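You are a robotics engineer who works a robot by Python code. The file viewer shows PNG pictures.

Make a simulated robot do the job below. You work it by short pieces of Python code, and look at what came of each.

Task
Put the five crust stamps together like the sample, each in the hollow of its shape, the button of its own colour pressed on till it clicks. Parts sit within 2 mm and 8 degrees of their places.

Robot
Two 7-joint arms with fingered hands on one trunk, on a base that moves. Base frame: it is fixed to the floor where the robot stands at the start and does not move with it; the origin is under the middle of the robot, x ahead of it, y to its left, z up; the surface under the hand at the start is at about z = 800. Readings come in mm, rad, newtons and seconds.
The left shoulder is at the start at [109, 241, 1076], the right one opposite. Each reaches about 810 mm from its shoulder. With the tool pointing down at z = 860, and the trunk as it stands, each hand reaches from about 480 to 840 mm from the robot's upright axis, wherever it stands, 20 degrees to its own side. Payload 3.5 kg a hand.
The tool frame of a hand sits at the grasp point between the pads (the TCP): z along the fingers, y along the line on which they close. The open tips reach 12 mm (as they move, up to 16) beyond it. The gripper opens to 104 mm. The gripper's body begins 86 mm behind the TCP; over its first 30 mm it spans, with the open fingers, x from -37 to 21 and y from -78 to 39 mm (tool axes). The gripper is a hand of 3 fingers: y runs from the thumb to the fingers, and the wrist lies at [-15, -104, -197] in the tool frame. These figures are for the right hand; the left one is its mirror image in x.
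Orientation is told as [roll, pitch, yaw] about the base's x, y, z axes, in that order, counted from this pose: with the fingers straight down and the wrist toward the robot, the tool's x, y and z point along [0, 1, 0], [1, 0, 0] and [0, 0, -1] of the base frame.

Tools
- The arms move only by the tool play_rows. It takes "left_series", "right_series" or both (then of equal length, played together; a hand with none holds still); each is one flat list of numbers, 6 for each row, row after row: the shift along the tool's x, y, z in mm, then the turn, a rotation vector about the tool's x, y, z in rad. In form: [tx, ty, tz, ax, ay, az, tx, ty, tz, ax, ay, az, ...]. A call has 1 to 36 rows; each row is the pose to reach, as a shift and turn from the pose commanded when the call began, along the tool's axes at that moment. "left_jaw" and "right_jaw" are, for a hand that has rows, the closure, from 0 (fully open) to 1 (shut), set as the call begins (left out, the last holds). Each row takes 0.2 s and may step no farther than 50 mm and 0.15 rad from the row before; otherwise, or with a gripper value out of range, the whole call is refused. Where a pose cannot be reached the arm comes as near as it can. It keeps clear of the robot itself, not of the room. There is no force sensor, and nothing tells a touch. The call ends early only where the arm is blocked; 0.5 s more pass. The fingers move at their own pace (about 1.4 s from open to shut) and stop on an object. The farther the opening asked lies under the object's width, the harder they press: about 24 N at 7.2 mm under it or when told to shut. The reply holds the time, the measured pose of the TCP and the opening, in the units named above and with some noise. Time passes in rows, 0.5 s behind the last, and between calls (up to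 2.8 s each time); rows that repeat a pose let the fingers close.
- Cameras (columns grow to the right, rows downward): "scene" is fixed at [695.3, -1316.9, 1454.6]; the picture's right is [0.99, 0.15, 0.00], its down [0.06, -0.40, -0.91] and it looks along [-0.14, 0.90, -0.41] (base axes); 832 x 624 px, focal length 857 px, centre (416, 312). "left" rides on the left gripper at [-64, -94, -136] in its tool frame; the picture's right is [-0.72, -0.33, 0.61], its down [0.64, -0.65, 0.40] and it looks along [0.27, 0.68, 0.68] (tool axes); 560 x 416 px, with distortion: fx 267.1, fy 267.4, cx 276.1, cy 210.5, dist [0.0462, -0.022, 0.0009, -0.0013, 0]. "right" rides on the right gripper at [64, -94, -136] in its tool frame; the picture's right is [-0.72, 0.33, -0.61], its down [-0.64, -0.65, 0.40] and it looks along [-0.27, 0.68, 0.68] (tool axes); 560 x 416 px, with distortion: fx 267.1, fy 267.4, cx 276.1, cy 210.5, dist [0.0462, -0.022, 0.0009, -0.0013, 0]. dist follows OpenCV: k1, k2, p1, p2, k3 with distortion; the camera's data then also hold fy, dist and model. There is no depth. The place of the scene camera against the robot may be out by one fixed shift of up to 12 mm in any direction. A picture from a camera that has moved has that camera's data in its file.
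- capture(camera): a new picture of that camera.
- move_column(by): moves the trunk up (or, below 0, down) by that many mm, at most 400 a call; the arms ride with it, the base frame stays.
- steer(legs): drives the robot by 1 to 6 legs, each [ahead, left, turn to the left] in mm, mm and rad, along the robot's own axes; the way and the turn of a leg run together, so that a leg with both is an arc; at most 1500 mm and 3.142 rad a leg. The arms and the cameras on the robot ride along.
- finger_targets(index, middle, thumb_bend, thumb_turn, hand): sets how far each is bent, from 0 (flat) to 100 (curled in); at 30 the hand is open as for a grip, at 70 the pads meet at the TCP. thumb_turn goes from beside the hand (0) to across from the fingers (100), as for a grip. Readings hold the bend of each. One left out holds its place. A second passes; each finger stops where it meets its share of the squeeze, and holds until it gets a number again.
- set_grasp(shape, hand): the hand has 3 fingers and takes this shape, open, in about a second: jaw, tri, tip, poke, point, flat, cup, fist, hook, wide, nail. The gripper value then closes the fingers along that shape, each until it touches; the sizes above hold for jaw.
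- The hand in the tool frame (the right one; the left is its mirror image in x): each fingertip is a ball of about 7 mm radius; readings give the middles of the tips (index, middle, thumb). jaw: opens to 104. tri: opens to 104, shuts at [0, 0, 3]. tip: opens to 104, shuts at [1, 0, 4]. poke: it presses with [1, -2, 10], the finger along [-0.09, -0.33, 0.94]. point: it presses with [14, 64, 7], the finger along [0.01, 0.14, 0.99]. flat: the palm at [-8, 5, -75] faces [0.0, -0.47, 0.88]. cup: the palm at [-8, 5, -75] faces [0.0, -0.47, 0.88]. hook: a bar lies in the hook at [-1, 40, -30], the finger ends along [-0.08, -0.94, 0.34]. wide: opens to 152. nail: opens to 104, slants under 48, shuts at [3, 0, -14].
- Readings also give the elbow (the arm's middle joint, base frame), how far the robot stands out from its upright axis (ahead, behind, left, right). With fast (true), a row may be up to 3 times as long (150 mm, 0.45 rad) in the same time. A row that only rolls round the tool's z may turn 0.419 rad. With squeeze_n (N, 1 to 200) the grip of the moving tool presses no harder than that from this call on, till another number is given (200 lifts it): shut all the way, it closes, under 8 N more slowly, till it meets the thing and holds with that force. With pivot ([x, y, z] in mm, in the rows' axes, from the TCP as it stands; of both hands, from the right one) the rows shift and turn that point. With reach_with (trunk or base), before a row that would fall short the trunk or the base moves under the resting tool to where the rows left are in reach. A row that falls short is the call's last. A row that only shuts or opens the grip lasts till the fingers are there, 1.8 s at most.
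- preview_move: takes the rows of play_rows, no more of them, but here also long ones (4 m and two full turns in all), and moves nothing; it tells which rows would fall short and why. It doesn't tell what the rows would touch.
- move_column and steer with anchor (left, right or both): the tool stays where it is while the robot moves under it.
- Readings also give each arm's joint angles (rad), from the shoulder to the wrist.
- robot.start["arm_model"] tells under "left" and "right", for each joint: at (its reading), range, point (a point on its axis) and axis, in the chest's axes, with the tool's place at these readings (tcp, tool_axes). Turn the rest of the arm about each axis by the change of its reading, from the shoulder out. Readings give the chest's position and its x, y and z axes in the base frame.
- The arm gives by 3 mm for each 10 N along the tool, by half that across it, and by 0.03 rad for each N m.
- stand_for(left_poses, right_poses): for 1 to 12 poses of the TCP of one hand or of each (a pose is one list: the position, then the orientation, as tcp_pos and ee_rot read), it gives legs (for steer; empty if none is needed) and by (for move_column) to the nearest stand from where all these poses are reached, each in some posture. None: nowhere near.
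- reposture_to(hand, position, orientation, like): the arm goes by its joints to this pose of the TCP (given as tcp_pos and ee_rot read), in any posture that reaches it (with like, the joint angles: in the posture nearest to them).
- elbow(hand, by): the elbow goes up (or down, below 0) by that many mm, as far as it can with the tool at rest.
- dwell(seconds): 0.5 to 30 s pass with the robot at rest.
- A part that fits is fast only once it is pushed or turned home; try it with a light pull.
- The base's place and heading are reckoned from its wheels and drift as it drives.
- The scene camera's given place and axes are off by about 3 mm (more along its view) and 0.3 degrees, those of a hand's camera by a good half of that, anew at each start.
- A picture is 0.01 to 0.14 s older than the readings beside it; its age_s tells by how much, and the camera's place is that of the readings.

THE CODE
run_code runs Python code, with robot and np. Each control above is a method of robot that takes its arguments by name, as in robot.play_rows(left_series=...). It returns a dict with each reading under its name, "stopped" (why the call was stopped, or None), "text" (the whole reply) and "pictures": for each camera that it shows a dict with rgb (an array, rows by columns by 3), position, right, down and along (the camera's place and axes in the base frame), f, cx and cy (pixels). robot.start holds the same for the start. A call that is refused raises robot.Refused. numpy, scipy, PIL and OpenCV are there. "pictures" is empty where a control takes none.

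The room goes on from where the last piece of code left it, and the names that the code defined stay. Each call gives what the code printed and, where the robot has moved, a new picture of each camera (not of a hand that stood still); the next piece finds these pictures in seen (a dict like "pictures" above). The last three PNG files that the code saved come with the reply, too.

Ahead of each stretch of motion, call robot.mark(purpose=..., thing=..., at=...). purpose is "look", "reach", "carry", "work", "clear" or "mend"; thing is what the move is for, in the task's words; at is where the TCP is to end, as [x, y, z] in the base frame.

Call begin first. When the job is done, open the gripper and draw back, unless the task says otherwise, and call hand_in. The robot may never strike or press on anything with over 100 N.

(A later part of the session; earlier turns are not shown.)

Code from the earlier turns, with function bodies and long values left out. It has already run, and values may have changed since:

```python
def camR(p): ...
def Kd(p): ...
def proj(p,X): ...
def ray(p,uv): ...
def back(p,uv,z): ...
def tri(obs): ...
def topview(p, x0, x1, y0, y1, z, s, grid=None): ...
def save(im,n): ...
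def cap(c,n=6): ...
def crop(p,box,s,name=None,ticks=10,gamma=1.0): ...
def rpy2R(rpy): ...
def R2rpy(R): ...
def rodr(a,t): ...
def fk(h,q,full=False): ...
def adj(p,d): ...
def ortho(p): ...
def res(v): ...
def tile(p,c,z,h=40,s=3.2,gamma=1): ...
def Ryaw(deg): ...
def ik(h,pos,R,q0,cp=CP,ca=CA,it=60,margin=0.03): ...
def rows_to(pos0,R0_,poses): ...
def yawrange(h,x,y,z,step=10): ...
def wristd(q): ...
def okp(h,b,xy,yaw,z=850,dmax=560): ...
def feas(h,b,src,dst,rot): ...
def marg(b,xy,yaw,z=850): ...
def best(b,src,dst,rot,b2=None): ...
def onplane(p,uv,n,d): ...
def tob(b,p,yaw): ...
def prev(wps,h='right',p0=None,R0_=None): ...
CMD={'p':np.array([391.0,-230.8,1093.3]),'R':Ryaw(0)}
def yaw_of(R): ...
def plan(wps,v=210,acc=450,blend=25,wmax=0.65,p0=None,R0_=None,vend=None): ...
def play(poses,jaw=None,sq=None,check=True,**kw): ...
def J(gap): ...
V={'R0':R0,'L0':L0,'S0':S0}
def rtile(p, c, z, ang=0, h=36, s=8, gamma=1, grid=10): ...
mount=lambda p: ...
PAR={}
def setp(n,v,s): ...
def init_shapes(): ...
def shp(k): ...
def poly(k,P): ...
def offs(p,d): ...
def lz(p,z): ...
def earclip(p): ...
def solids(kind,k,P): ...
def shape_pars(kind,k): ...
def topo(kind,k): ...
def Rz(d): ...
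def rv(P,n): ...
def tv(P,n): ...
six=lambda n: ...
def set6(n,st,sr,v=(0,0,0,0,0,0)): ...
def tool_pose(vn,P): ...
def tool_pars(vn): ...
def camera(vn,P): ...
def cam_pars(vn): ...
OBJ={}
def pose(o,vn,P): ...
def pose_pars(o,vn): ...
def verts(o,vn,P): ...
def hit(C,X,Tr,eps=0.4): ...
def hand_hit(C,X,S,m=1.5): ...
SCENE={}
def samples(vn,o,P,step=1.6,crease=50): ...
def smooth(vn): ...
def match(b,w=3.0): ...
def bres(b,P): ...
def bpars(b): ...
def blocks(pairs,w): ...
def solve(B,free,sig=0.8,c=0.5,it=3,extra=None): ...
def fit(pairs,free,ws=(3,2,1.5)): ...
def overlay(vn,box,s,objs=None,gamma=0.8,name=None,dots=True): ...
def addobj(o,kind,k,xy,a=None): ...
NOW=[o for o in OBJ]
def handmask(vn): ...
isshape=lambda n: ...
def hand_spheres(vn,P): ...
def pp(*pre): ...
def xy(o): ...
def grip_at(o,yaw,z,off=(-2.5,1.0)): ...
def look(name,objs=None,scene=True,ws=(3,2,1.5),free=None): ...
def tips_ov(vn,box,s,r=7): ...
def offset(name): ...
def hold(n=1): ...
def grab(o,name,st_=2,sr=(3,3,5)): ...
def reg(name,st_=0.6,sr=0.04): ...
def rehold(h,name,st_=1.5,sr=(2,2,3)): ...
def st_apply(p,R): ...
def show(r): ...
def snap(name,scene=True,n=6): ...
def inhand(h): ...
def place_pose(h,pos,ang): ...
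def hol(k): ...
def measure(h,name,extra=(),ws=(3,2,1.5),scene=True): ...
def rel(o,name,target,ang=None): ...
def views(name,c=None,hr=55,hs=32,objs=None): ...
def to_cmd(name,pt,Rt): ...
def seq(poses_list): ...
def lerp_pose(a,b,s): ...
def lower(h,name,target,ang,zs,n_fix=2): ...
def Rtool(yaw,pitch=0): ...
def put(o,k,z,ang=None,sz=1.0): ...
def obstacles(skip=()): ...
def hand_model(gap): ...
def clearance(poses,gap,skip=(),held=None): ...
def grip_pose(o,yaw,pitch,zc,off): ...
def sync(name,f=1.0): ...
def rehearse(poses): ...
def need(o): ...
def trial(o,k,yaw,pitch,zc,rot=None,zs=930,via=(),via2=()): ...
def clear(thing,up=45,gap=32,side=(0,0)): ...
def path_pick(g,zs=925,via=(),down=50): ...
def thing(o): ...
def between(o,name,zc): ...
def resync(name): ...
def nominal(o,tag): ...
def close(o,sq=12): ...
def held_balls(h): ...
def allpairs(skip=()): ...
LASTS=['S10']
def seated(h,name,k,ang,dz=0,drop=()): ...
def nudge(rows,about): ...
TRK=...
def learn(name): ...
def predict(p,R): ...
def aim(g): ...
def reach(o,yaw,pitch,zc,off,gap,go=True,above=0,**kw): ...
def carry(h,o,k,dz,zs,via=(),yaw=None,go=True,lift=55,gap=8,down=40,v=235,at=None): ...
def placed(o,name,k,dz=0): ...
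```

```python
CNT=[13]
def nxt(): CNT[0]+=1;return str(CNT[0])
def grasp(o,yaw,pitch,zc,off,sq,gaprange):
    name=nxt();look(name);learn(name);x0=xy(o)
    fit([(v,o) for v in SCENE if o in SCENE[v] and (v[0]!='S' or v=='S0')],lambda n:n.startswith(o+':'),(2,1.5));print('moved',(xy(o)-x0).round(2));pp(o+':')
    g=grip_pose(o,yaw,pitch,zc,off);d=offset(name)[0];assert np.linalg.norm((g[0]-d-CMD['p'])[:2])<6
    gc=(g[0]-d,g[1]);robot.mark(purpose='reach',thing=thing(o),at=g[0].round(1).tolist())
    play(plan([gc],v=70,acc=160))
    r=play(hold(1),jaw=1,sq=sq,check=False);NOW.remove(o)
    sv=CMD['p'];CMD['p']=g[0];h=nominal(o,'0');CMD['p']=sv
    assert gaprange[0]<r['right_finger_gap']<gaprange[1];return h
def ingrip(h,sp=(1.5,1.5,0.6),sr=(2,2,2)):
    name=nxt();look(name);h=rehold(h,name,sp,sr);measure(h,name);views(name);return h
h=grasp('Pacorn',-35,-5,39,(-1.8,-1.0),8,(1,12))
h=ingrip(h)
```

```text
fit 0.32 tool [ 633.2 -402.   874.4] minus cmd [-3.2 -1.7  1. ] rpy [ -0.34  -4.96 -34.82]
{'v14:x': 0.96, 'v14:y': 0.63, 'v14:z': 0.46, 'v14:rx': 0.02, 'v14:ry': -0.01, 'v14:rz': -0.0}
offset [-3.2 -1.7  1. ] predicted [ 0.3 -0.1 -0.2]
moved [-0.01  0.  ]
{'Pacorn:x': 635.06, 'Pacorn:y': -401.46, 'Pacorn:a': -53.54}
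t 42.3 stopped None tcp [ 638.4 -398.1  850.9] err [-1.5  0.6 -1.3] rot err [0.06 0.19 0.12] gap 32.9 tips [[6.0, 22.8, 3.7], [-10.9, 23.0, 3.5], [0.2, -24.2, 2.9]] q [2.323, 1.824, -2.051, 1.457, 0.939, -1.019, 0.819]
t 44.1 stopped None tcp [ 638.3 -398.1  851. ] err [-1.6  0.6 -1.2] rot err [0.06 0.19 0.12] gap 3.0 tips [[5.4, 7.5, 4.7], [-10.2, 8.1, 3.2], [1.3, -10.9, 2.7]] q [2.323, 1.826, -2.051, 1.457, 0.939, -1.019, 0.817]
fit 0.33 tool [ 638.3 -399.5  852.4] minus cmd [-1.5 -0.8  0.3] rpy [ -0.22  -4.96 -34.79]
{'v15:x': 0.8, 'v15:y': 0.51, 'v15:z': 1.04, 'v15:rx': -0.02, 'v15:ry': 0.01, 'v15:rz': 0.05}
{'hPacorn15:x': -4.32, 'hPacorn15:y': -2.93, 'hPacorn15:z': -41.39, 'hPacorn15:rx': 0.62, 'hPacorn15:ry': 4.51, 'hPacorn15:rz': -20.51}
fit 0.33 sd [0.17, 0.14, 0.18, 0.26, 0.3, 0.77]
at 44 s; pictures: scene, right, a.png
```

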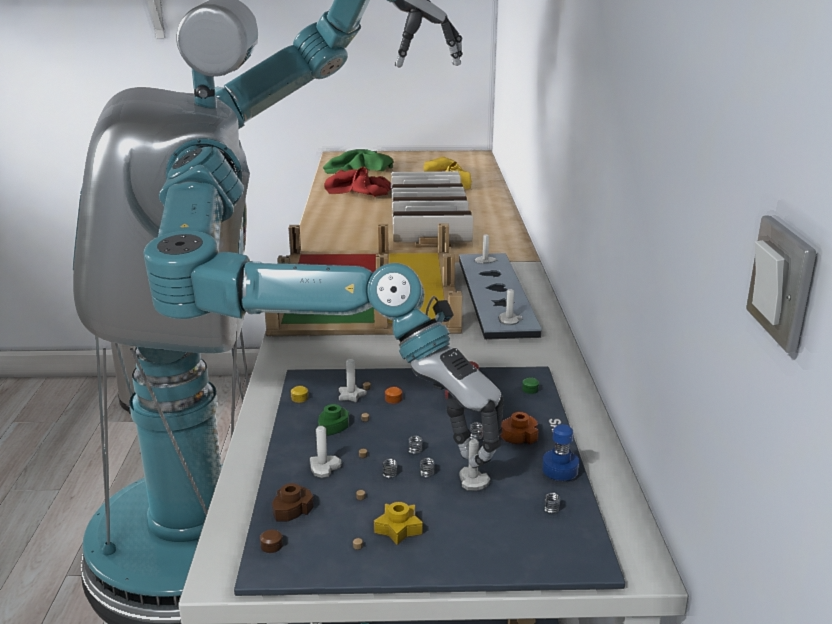

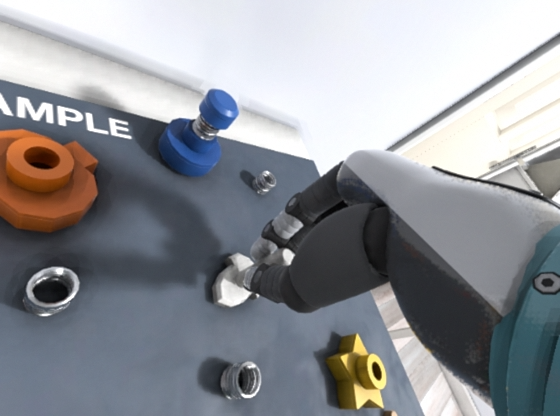

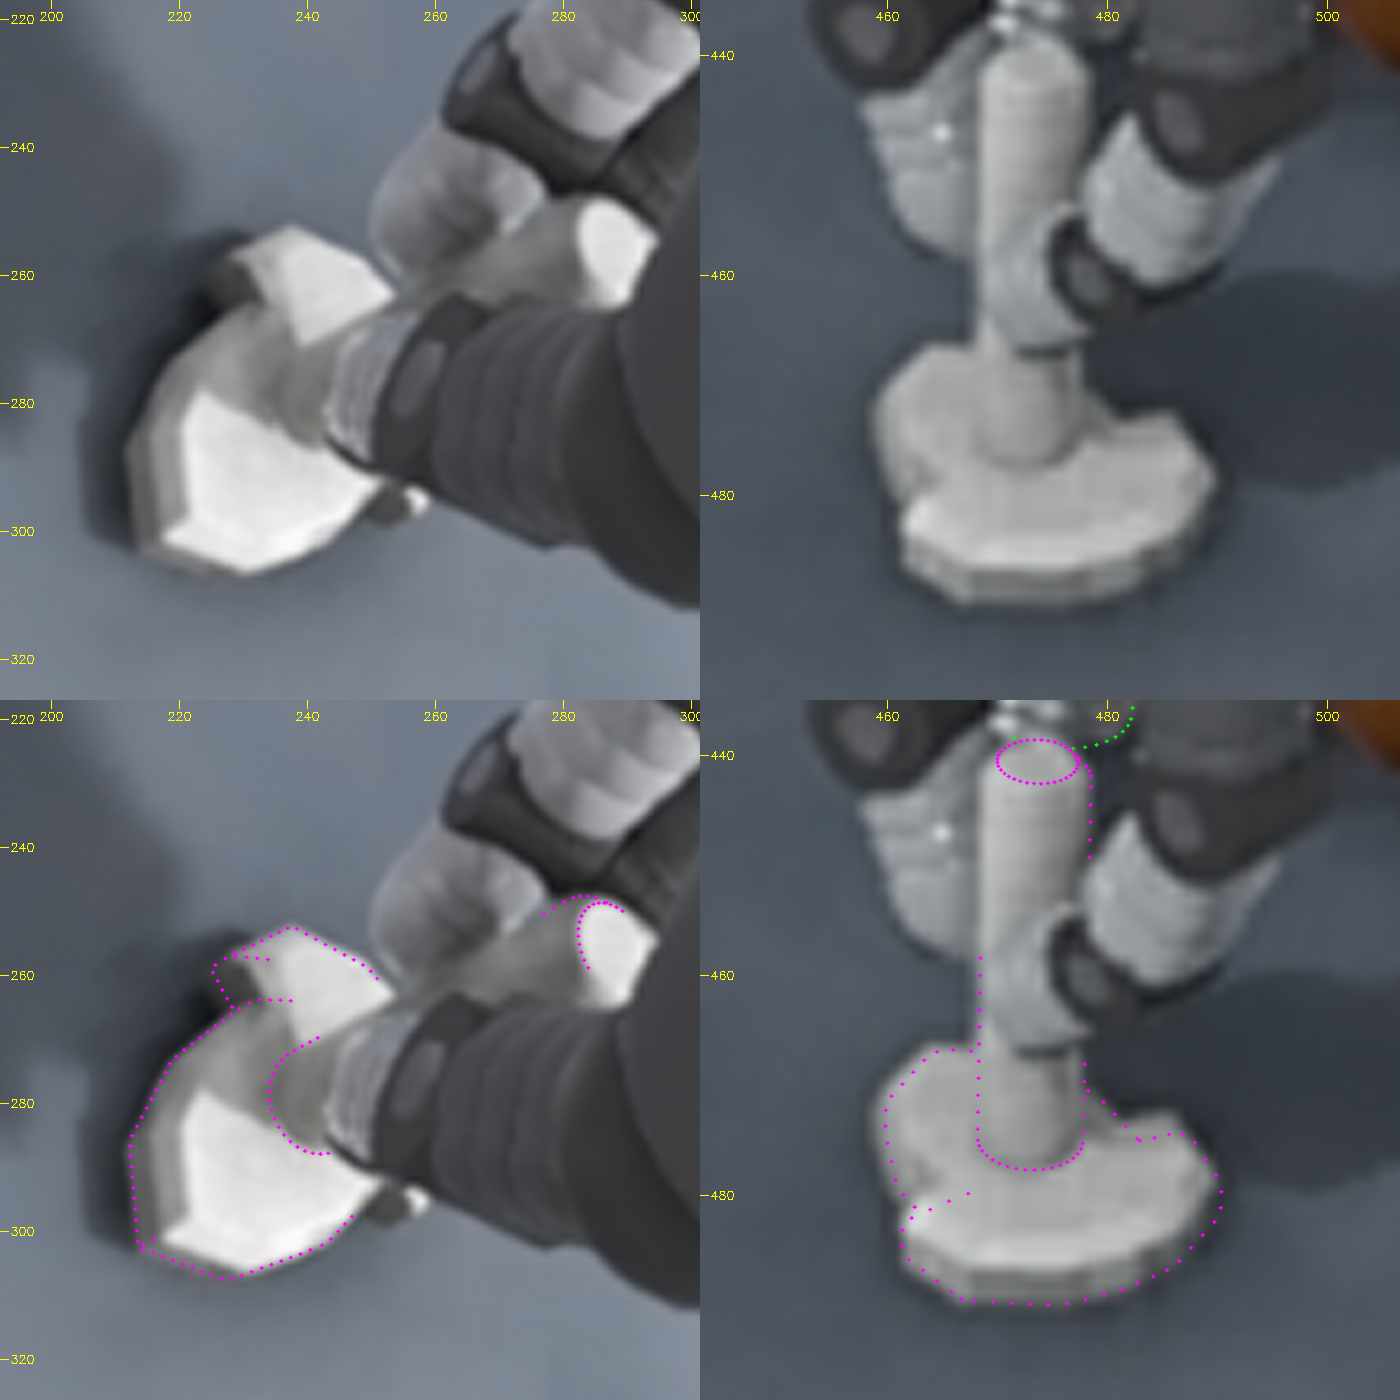

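```python
learn(str(CNT[0]))
ang=carry(h,'Pacorn','acorn',10,950)
```

```text
offset [-1.6 -0.8  0.3] predicted [-2.4 -1.3  0.7]
22 place yaw 33 [('tPleaf', 28), ('S3', 32), ('frame', 33), ('tPpumpkin', 36)]
t 48.9 stopped None tcp [609.8 303.3 871.7] err [ 0.1 -0.6  1.8] rot err [-0.07  0.09  0.05] gap 3.9 tips [[5.3, 6.0, 4.0], [-10.0, 6.8, 4.1], [0.4, -9.7, 3.2]] q [1.988, 0.499, -1.855, 1.644, 1.016, -1.004, 1.204]
at 49 s; pictures: scene, right
```

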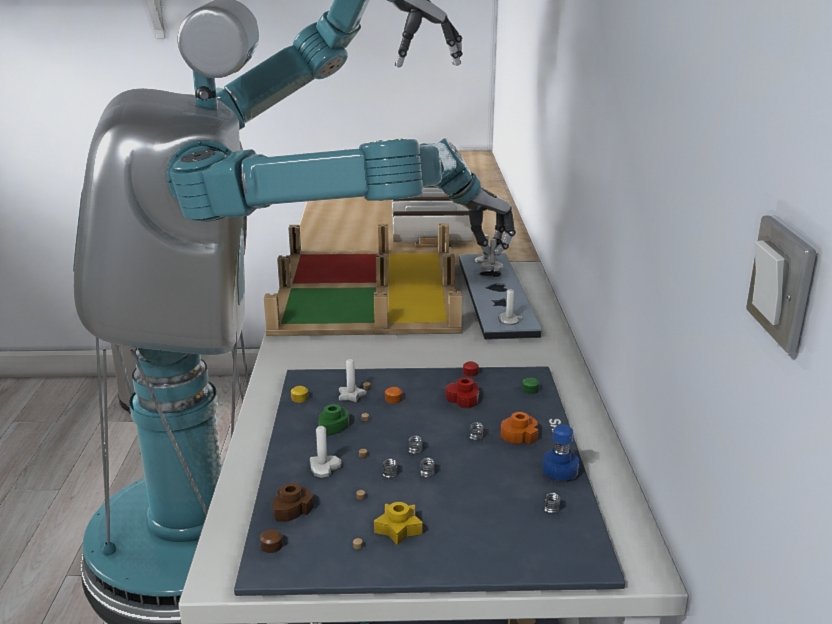

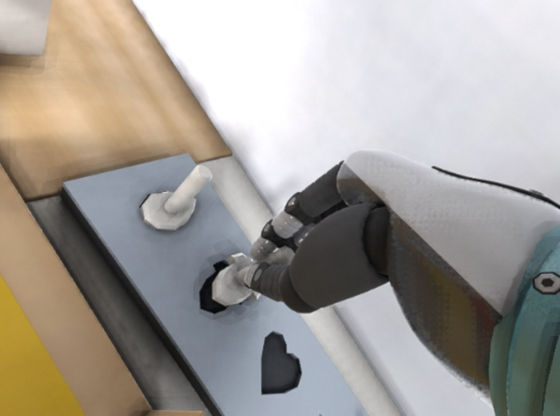

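```python
def over(h,k,ang,dz=0,sp=(1.5,1.5,0.4),sr=(2,2,4),target=None,show_=True):
    name=nxt();look(name,objs=[o for o in NOW if o!='H'+k]);h=rehold(h,name,sp,sr);measure(h,name);rel(h,name,(hol(k) if target is None else target)+[0,0,dz],ang);learn(name)
    if show_:views(name)
    return h,name
h,nm=over(h,'acorn',ang)
```

```text
fit 0.21 tool [608.6 303.7 872.2] minus cmd [-1.1 -0.2  2.3] rpy [-0.67 -4.54 33.11]
{'v16:x': -0.96, 'v16:y': -0.38, 'v16:z': -0.3, 'v16:rx': 0.0, 'v16:ry': 0.01, 'v16:rz': -0.0}
{'hPacorn16:x': -4.27, 'hPacorn16:y': -2.51, 'hPacorn16:z': -41.37, 'hPacorn16:rx': 0.69, 'hPacorn16:ry': 6.1, 'hPacorn16:rz': -25.56}
fit 0.23 sd [0.22, 0.18, 0.29, 0.52, 0.44, 0.77]
hPacorn16 off [ 1.98 -0.39 12.14] lean xy deg [1.32 0.83] turn -4.98
offset [-1.1 -0.1  2.3] predicted [-3.2  0.6  0.2]
at 49 s; pictures: a.png
```

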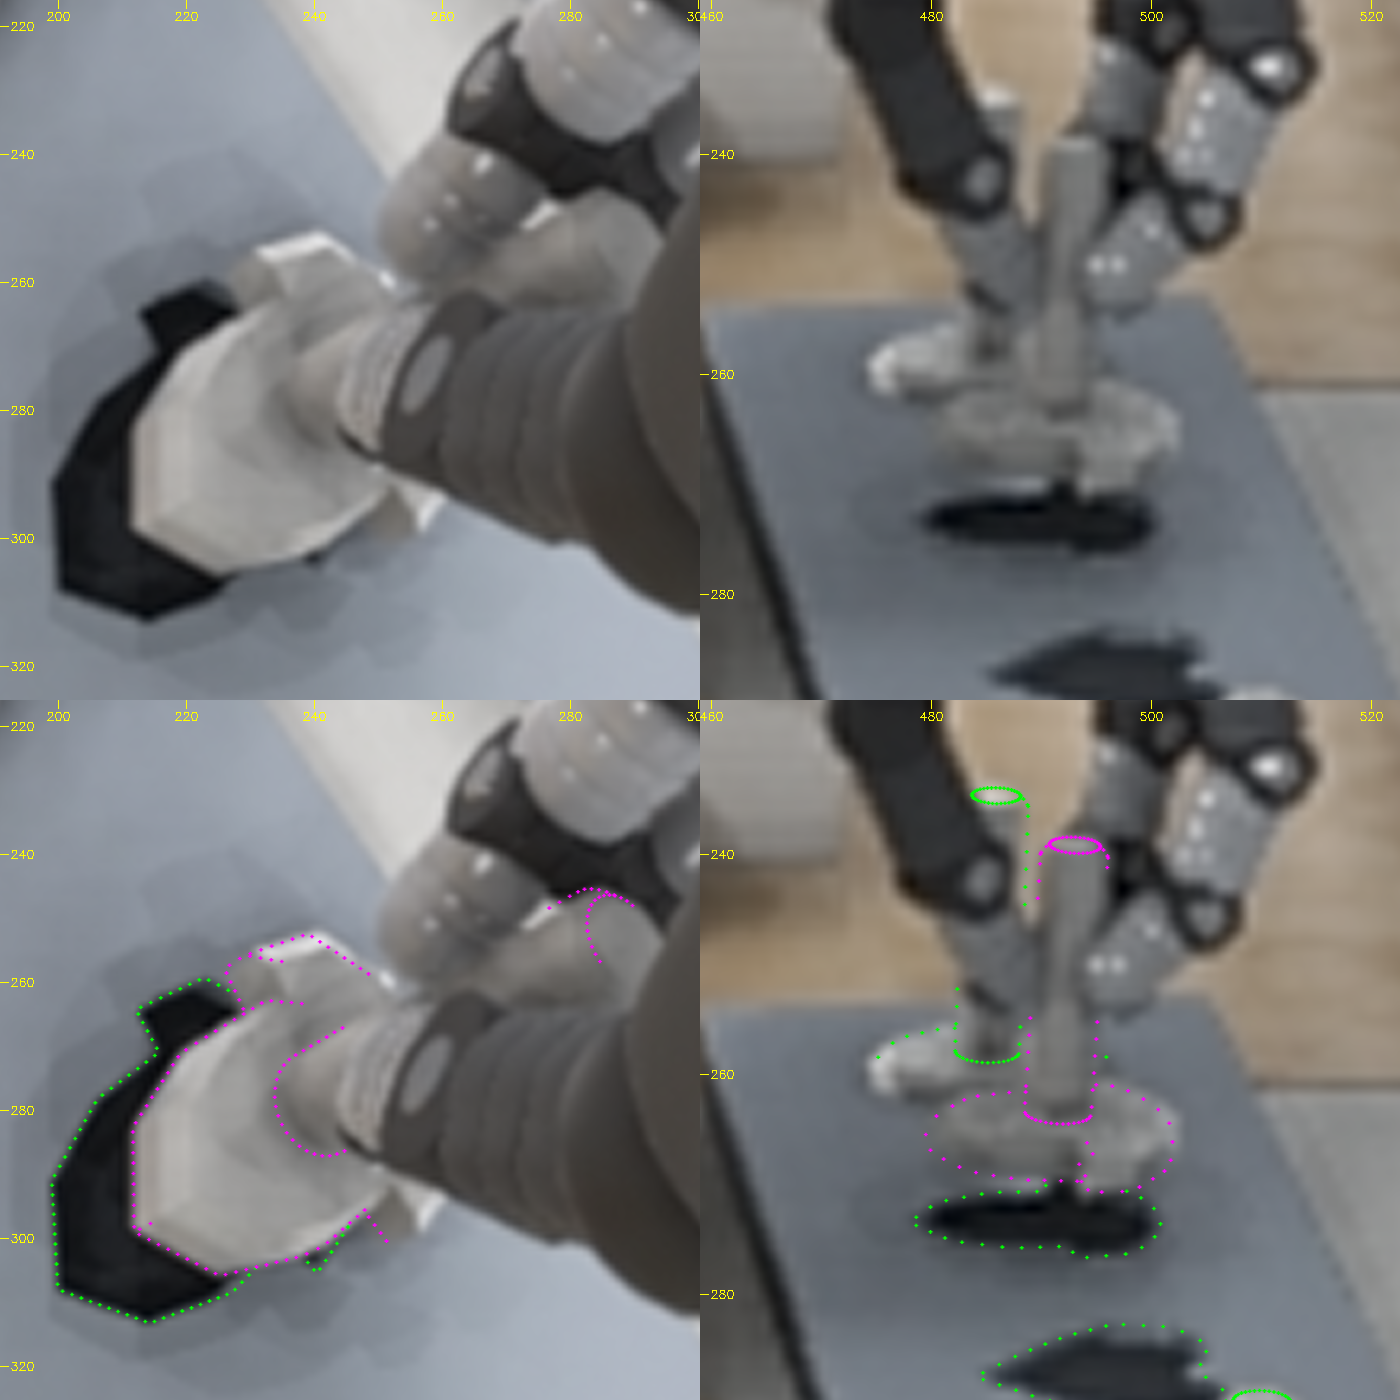

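```python
robot.mark(purpose='carry',thing='acorn plunger',at=(hol('acorn')+[0,0,37]).round(1).tolist())
r=play(lower(h,nm,hol('acorn'),ang,[9,5,2.5],n_fix=2))
h,nm=over(h,'acorn',ang)
```

```text
t 49.9 stopped None tcp [604.  304.2 861.2] err [-2.5  0.7  1. ] rot err [ 0.23  0.19 -0.01] gap 3.9 tips [[5.3, 6.0, 4.0], [-10.0, 6.8, 4.1], [0.4, -9.7, 3.2]] q [1.969, 0.527, -1.881, 1.676, 0.969, -0.915, 1.178]
fit 0.23 tool [604.  304.6 862.1] minus cmd [-2.6  1.1  1.8] rpy [-0.41 -6.06 37.85]
{'v17:x': -0.65, 'v17:y': 1.13, 'v17:z': 0.55, 'v17:rx': -0.0, 'v17:ry': 0.01, 'v17:rz': 0.01}
{'hPacorn17:x': -3.94, 'hPacorn17:y': -2.79, 'hPacorn17:z': -41.15, 'hPacorn17:rx': -0.4, 'hPacorn17:ry': 5.55, 'hPacorn17:rz': -24.37}
fit 0.3 sd [0.22, 0.18, 0.3, 0.54, 0.46, 0.79]
hPacorn17 off [-1.28  1.36  2.3 ] lean xy deg [-0.9   0.32] turn 0.93
offset [-2.6  1.1  1.9] predicted [-2.4  0.4  1. ]
at 50 s; pictures: scene, right, a.png
```

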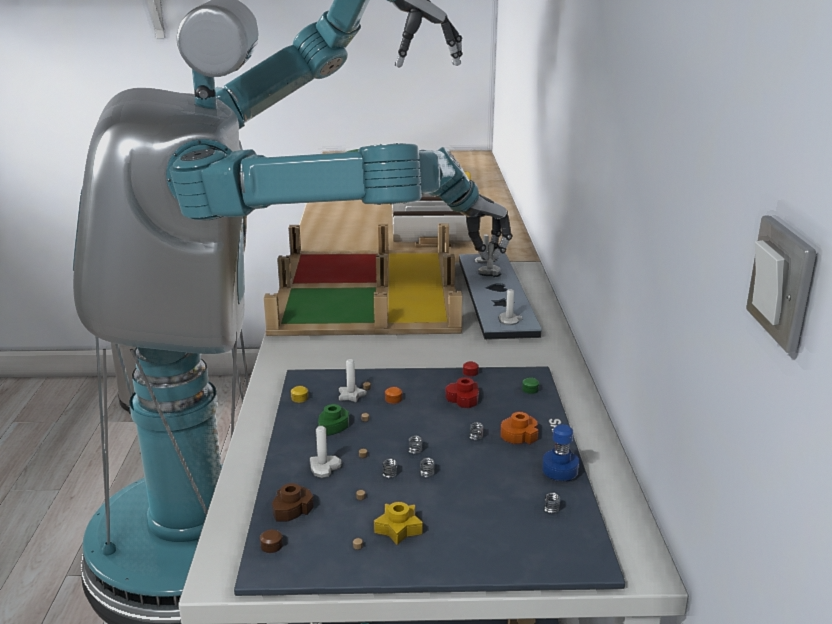

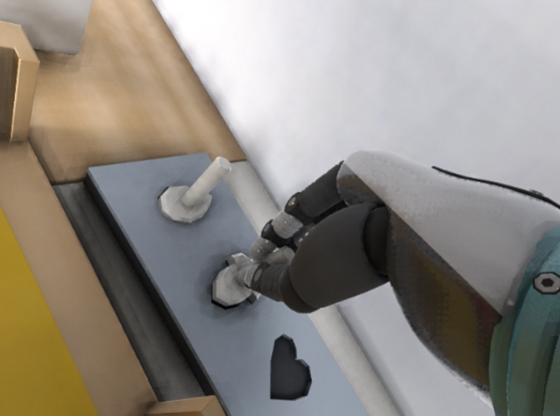

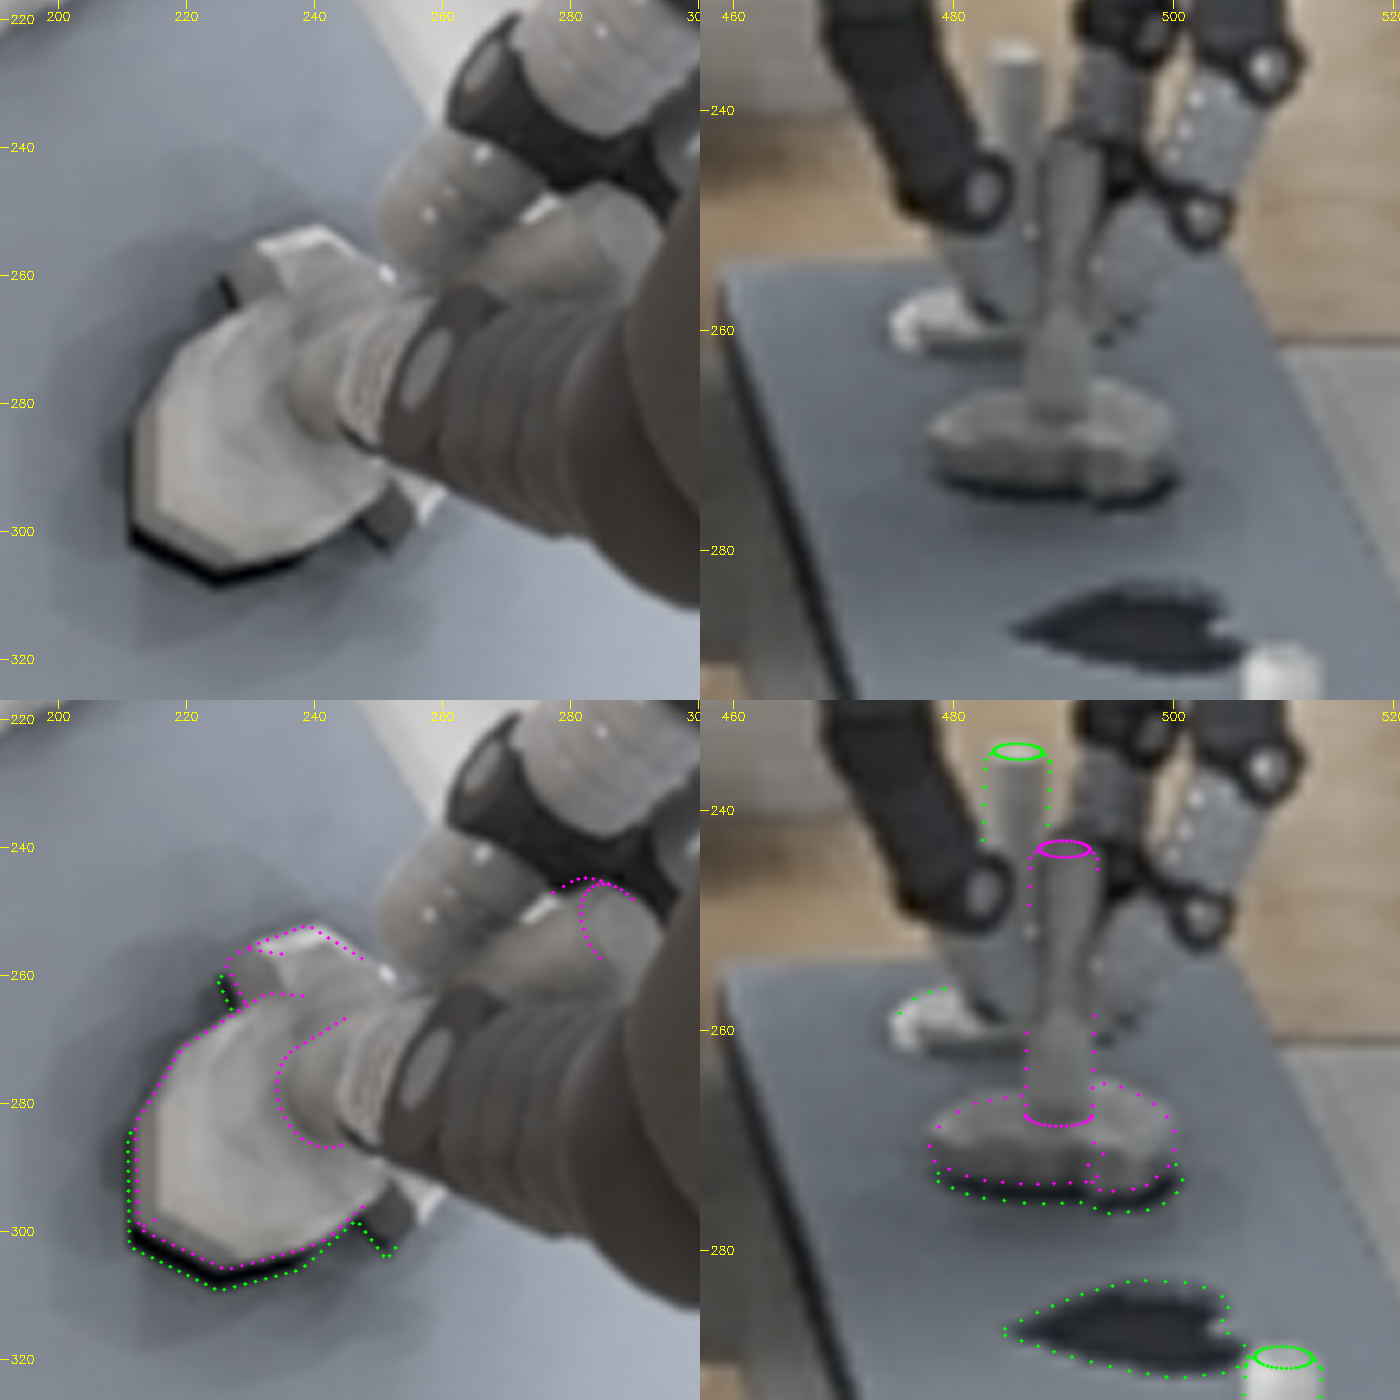

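```python
TRK.pop(-2);TRK.pop(-3)
PAR[h+':rx']=0.2;PAR[h+':ry']=5.8;PAR[h+':rz']=-25.2
r=play(lower(h,nm,hol('acorn'),ang,[2.2,1.8,1,-0.5,-2,-3.5,-4.5],n_fix=2))
h=seated(h,nxt(),'acorn',ang);print(offset(str(CNT[0]))[0])
```

```text
t 52.1 stopped None tcp [606.7 301.5 854.1] err [-1.4 -0.7  0.6] rot err [ 0.3  -0.23  0.11] gap 4.0 tips [[5.3, 6.0, 4.0], [-10.0, 6.8, 4.1], [0.4, -9.7, 3.2]] q [1.955, 0.532, -1.881, 1.674, 0.951, -0.908, 1.182]
fit 0.23 tool [604.9 303.1 855.5] minus cmd [-3.2  0.9  2. ] rpy [-0.39 -6.15 37.92]
{'v18:x': 0.68, 'v18:y': -0.11, 'v18:z': -0.64, 'v18:rx': 0.02, 'v18:ry': 0.01, 'v18:rz': -0.01}
{'hPacorn18:x': -3.42, 'hPacorn18:y': -3.05, 'hPacorn18:z': -40.6, 'hPacorn18:rx': -0.47, 'hPacorn18:ry': 4.97, 'hPacorn18:rz': -25.69}
fit 0.28 sd [0.44, 0.31, 0.63, 0.59, 0.47, 1.42]
hPacorn18 off [ 0.16 -0.03 -3.7 ] lean xy deg [-1.46 -0.05] turn -0.32
[-3.23311863  0.94106631  2.05157441]
at 52 s; pictures: scene, right, a.png
```

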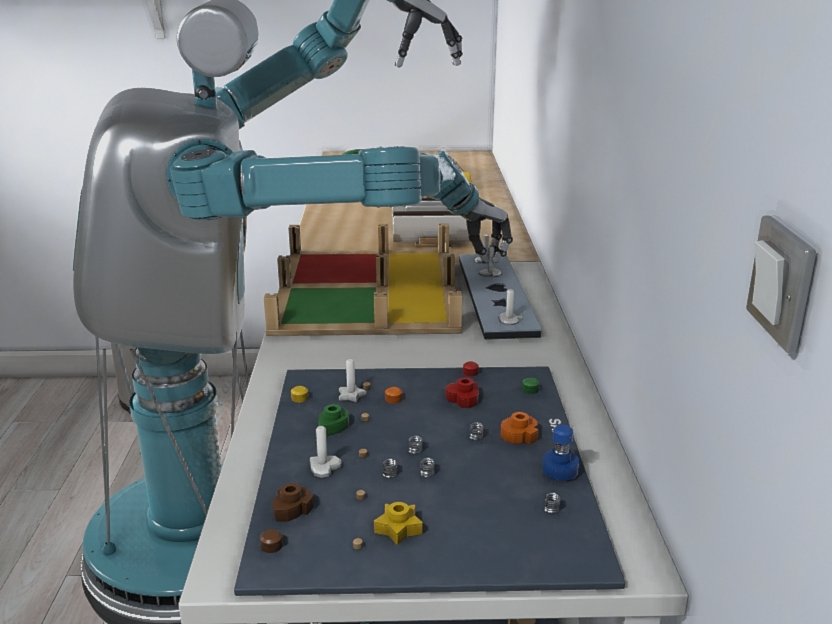

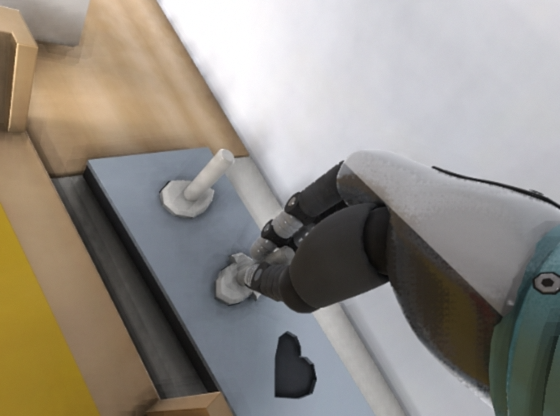

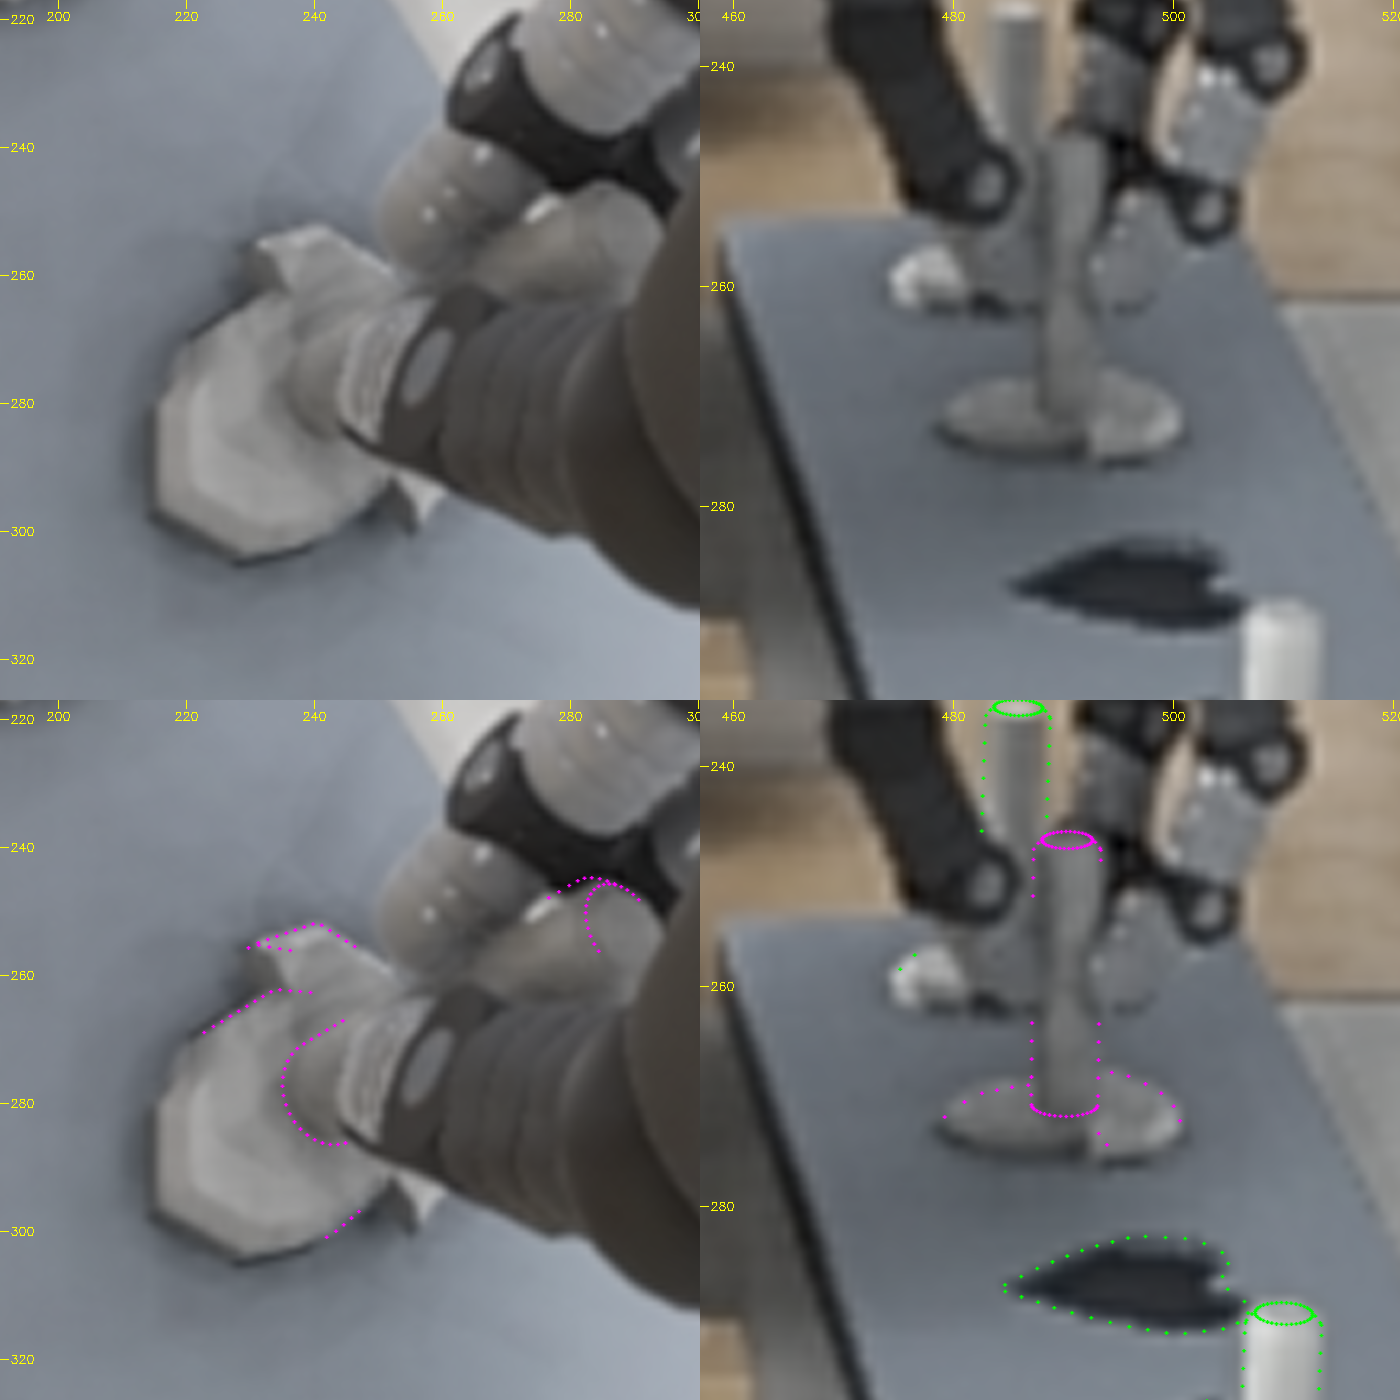

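```python
def plan(wps,v=210,acc=450,blend=25,wmax=0.65,dec=None):
    P=[CMD['p']]+[np.array(w[0],float) for w in wps]
    Rs=[CMD['R']]+[Ryaw(w[1]) if np.isscalar(w[1]) else w[1] for w in wps]
    E=np.array([R2rpy(R) for R in Rs]);E[:,2]=np.unwrap(E[:,2]);k=v/wmax;Q=np.c_[np.array(P),E*k]
    seg=np.maximum(np.maximum(np.linalg.norm(np.diff(Q[:,:3],axis=0),axis=1),np.linalg.norm(np.diff(Q[:,3:],axis=0),axis=1)),1e-6)
    S=np.r_[0,np.cumsum(seg)];L=S[-1];n=max(int(L*2),20);s=np.linspace(0,L,n+1)
    D=np.stack([np.interp(s,S,Q[:,i]) for i in range(6)],1)
    if blend and len(wps)>1:
        m=min(int(blend/(L/n)),n);pad=np.vstack([2*D[0]-D[m:0:-1],D,2*D[-1]-D[-2:-m-2:-1]])
        w=np.hanning(2*m+1);w/=w.sum();D=np.stack([np.convolve(pad[:,i],w,'valid') for i in range(6)],1)
    if dec is None: dec=110 if L>200 else acc
    vp=min(v,np.sqrt(2*L*acc*dec/(acc+dec)));ta=vp/acc;td=vp/dec;T=L/vp+ta/2+td/2
    N=max(1,int(np.ceil(T/0.2-1e-6)));t=np.arange(1,N+1)*T/N
    sv=np.where(t<ta,0.5*acc*t**2,np.where(t>T-td,L-0.5*dec*(T-t)**2,vp*(t-ta/2)))
    O=np.stack([np.interp(sv,s,D[:,i]) for i in range(6)],1);O[-1]=Q[-1]
    return [(o[:3],rpy2R(o[3:]/k)) for o in O]
put('Pacorn','acorn',-4)
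r=clear('acorn plunger',up=48)
placed('tPacorn',nxt(),'acorn')
for y in (-30,-15,0): print('heart',y,round(y+need('Pheart')),trial('Pheart','heart',y,-5,39));reach('Pheart',y,-5,39,(-1.8,-1.0),32,go=False,above=20)
```

```text
t 54.7 stopped None tcp [606.6 301.8 900.8] err [-1.5 -0.4 -0.7] rot err [ 0.3  -0.23  0.11] gap 32.2 tips [[6.3, 23.1, 4.5], [-11.6, 22.6, 4.2], [-0.6, -24.3, 2.4]] q [2.066, 0.541, -1.864, 1.689, 1.084, -0.951, 1.119]
fit 0.22 tool [604.3 302.8 902.8] minus cmd [-3.8  0.6  1.4] rpy [-0.33 -6.23 37.86]
{'v19:x': -0.3, 'v19:y': 0.89, 'v19:z': 0.2, 'v19:rx': -0.0, 'v19:ry': -0.0, 'v19:rz': 0.02}
{'tPacorn:x': 607.56, 'tPacorn:y': 301.25, 'tPacorn:z': 814.53, 'tPacorn:rx': 0.06, 'tPacorn:ry': -0.49, 'tPacorn:rz': 11.85}
fit 0.26 sd [0.33, 0.18, 0.42, 0.3, 0.31, 1.31]
tPacorn off [ 0.08  0.13 -3.98] lean xy deg [-0.49 -0.06] turn -0.64
offset [-3.8  0.6  1.4] predicted [-3.   0.8  0.8]
heart -30 9 right hand would fall short: row 2 (row 2: joint 4 at its end (1 is at the shoulder); short by 348.0 mm and 0.576 rad; another posture of the arm reac
24 [('Pheart', 9), ('tPacorn', 21), ('frame', 33), ('Pstar', 46)]
right hand would fall short: row 11, 12 (row 11: joint 4 at its end (1 is at the shoulder); short by 47.0 mm and 0.07 rad; another posture of the arm reaches the last pose; with reach_with the robot looks for a place from which the rows are in reach)
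heart -15 24 every row is in reach
24 [('Pheart', 9), ('tPacorn', 21), ('frame', 33), ('Pstar', 46)]
every row is in reach
heart 0 39 every row is in reach
24 [('Pheart', 9), ('tPacorn', 21), ('frame', 33), ('Pstar', 47)]
every row is in reach
at 55 s; pictures: scene, right, a.png
```

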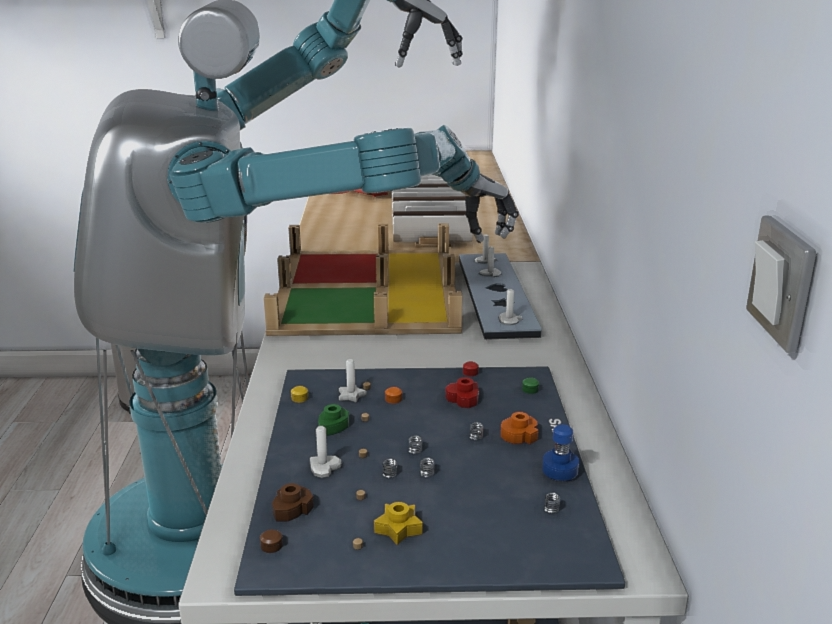

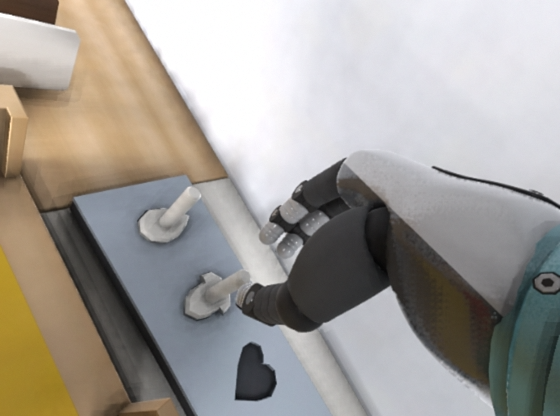

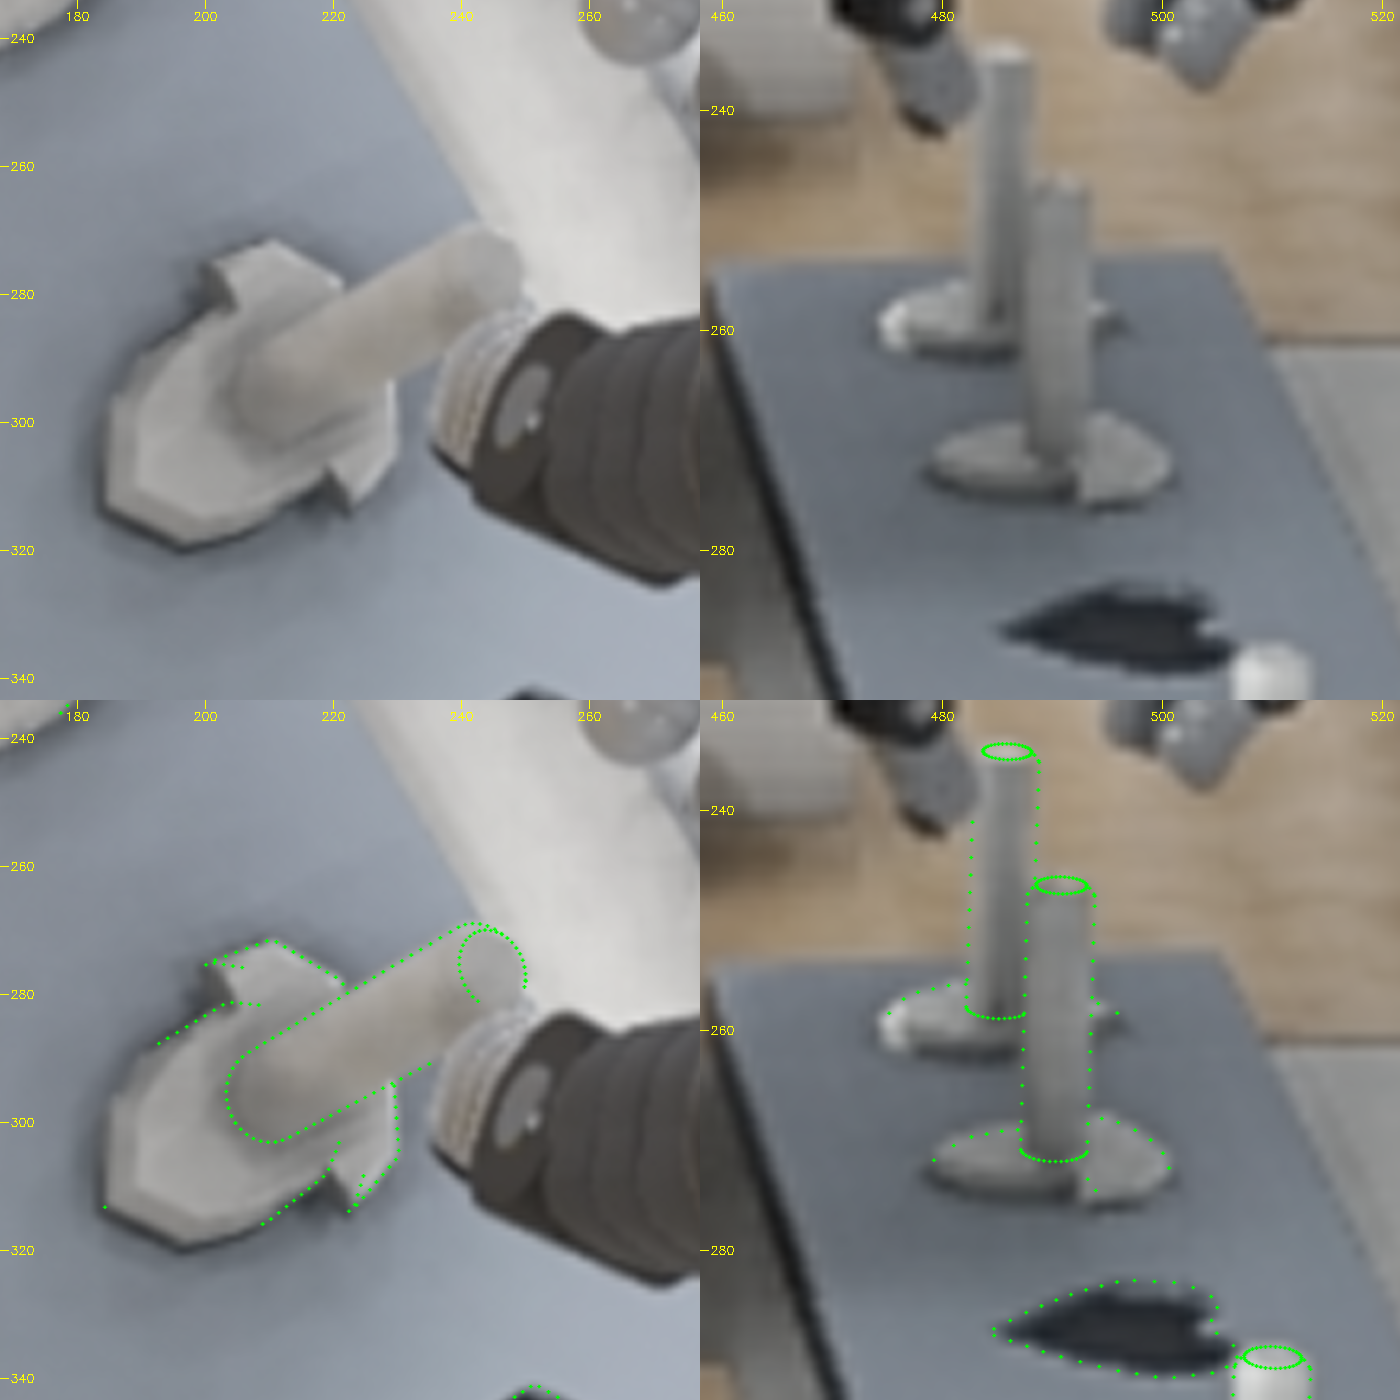

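```python
r=reach('Pheart',-5,-5,39,(-1.0,-1.0),32,above=20,via=[((585,-130,925),Rtool(15,-5))])
```

```text
24 [('Pheart', 9), ('tPacorn', 21), ('frame', 33), ('tPpumpkin', 51)]
t 60.0 stopped None tcp [ 437.2 -399.3  873.5] err [-2.7 -0.1  0.5] rot err [ 0.17  0.01 -0.06] gap 32.2 tips [[6.3, 23.1, 4.5], [-11.6, 22.6, 4.2], [-0.6, -24.3, 2.4]] q [2.328, 2.499, -1.597, 1.868, 1.395, -1.227, -0.194]
at 60 s; pictures: scene, right
```

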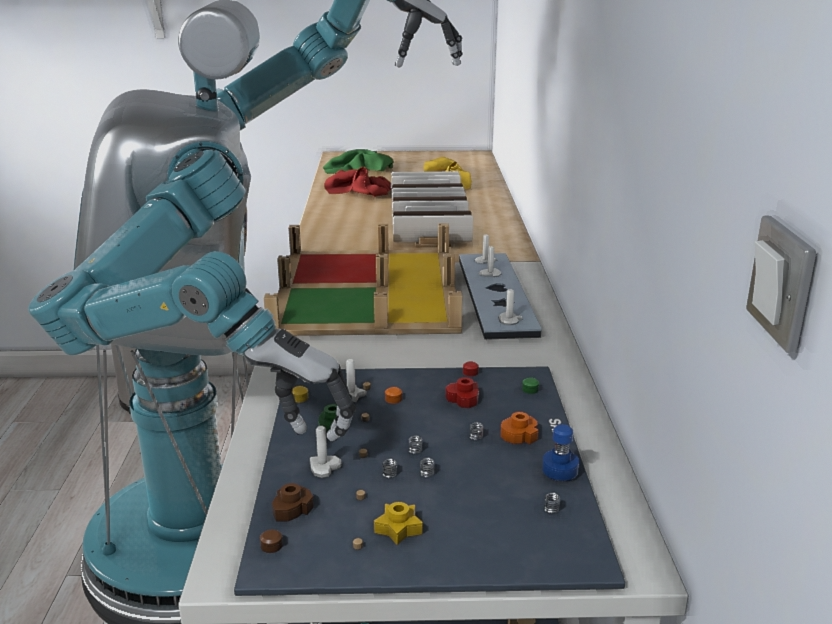

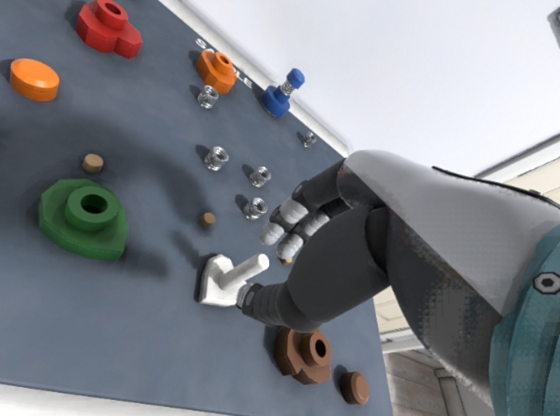

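```python
h=grasp('Pheart',-5,-5,39,(-1.0,-1.0),8,(1,12))
h=ingrip(h);learn(str(CNT[0]))
ang=carry(h,'Pheart','heart',6,950,via=[((585,-130,950),Rtool(10,-5))],go=False)
```

```text
fit 0.3 tool [ 436.7 -400.4  874. ] minus cmd [-3.2 -1.2  0.9] rpy [ 0.14 -5.24 -5.07]
{'v20:x': -0.89, 'v20:y': 0.11, 'v20:z': 1.55, 'v20:rx': 0.06, 'v20:ry': 0.01, 'v20:rz': 0.01}
offset [-3.2 -1.2  0.9] predicted [-0.3  0.1  0.1]
moved [0.04 0.07]
{'Pheart:x': 438.87, 'Pheart:y': -399.96, 'Pheart:a': -26.76}
t 61.4 stopped None tcp [ 439.6 -398.7  850.6] err [-3.3 -0.8 -1.6] rot err [ 0.17  0.01 -0.06] gap 32.2 tips [[6.3, 23.1, 4.5], [-11.6, 22.6, 4.2], [-0.6, -24.3, 2.4]] q [2.374, 2.52, -1.676, 1.861, 1.347, -1.187, -0.213]
t 63.4 stopped None tcp [ 439.5 -398.7  850.6] err [-3.4 -0.8 -1.6] rot err [ 0.17  0.01 -0.06] gap 4.2 tips [[6.0, 7.9, 4.3], [-10.5, 3.5, 3.6], [-0.3, -12.7, 3.5]] q [2.374, 2.52, -1.676, 1.861, 1.347, -1.187, -0.213]
fit 0.35 tool [ 439.  -399.1  852. ] minus cmd [-3.9 -1.2 -0.3] rpy [ 0.16 -5.18 -5.1 ]
{'v21:x': 0.38, 'v21:y': -1.85, 'v21:z': 1.09, 'v21:rx': 0.0, 'v21:ry': -0.0, 'v21:rz': 0.07}
{'hPheart21:x': -4.95, 'hPheart21:y': -1.21, 'hPheart21:z': -40.81, 'hPheart21:rx': 0.39, 'hPheart21:ry': 4.44, 'hPheart21:rz': -17.26}
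fit 0.34 sd [0.14, 0.14, 0.17, 0.25, 0.24, 0.5]
offset [-3.9 -1.2 -0.2] predicted [-2.3 -0.8  0.7]
25 place yaw 30 [('G2', 27), ('tPacorn', 28), ('frame', 29), ('tPpumpkin', 40)]
every row is in reach
at 63 s; pictures: scene, right, a.png
```

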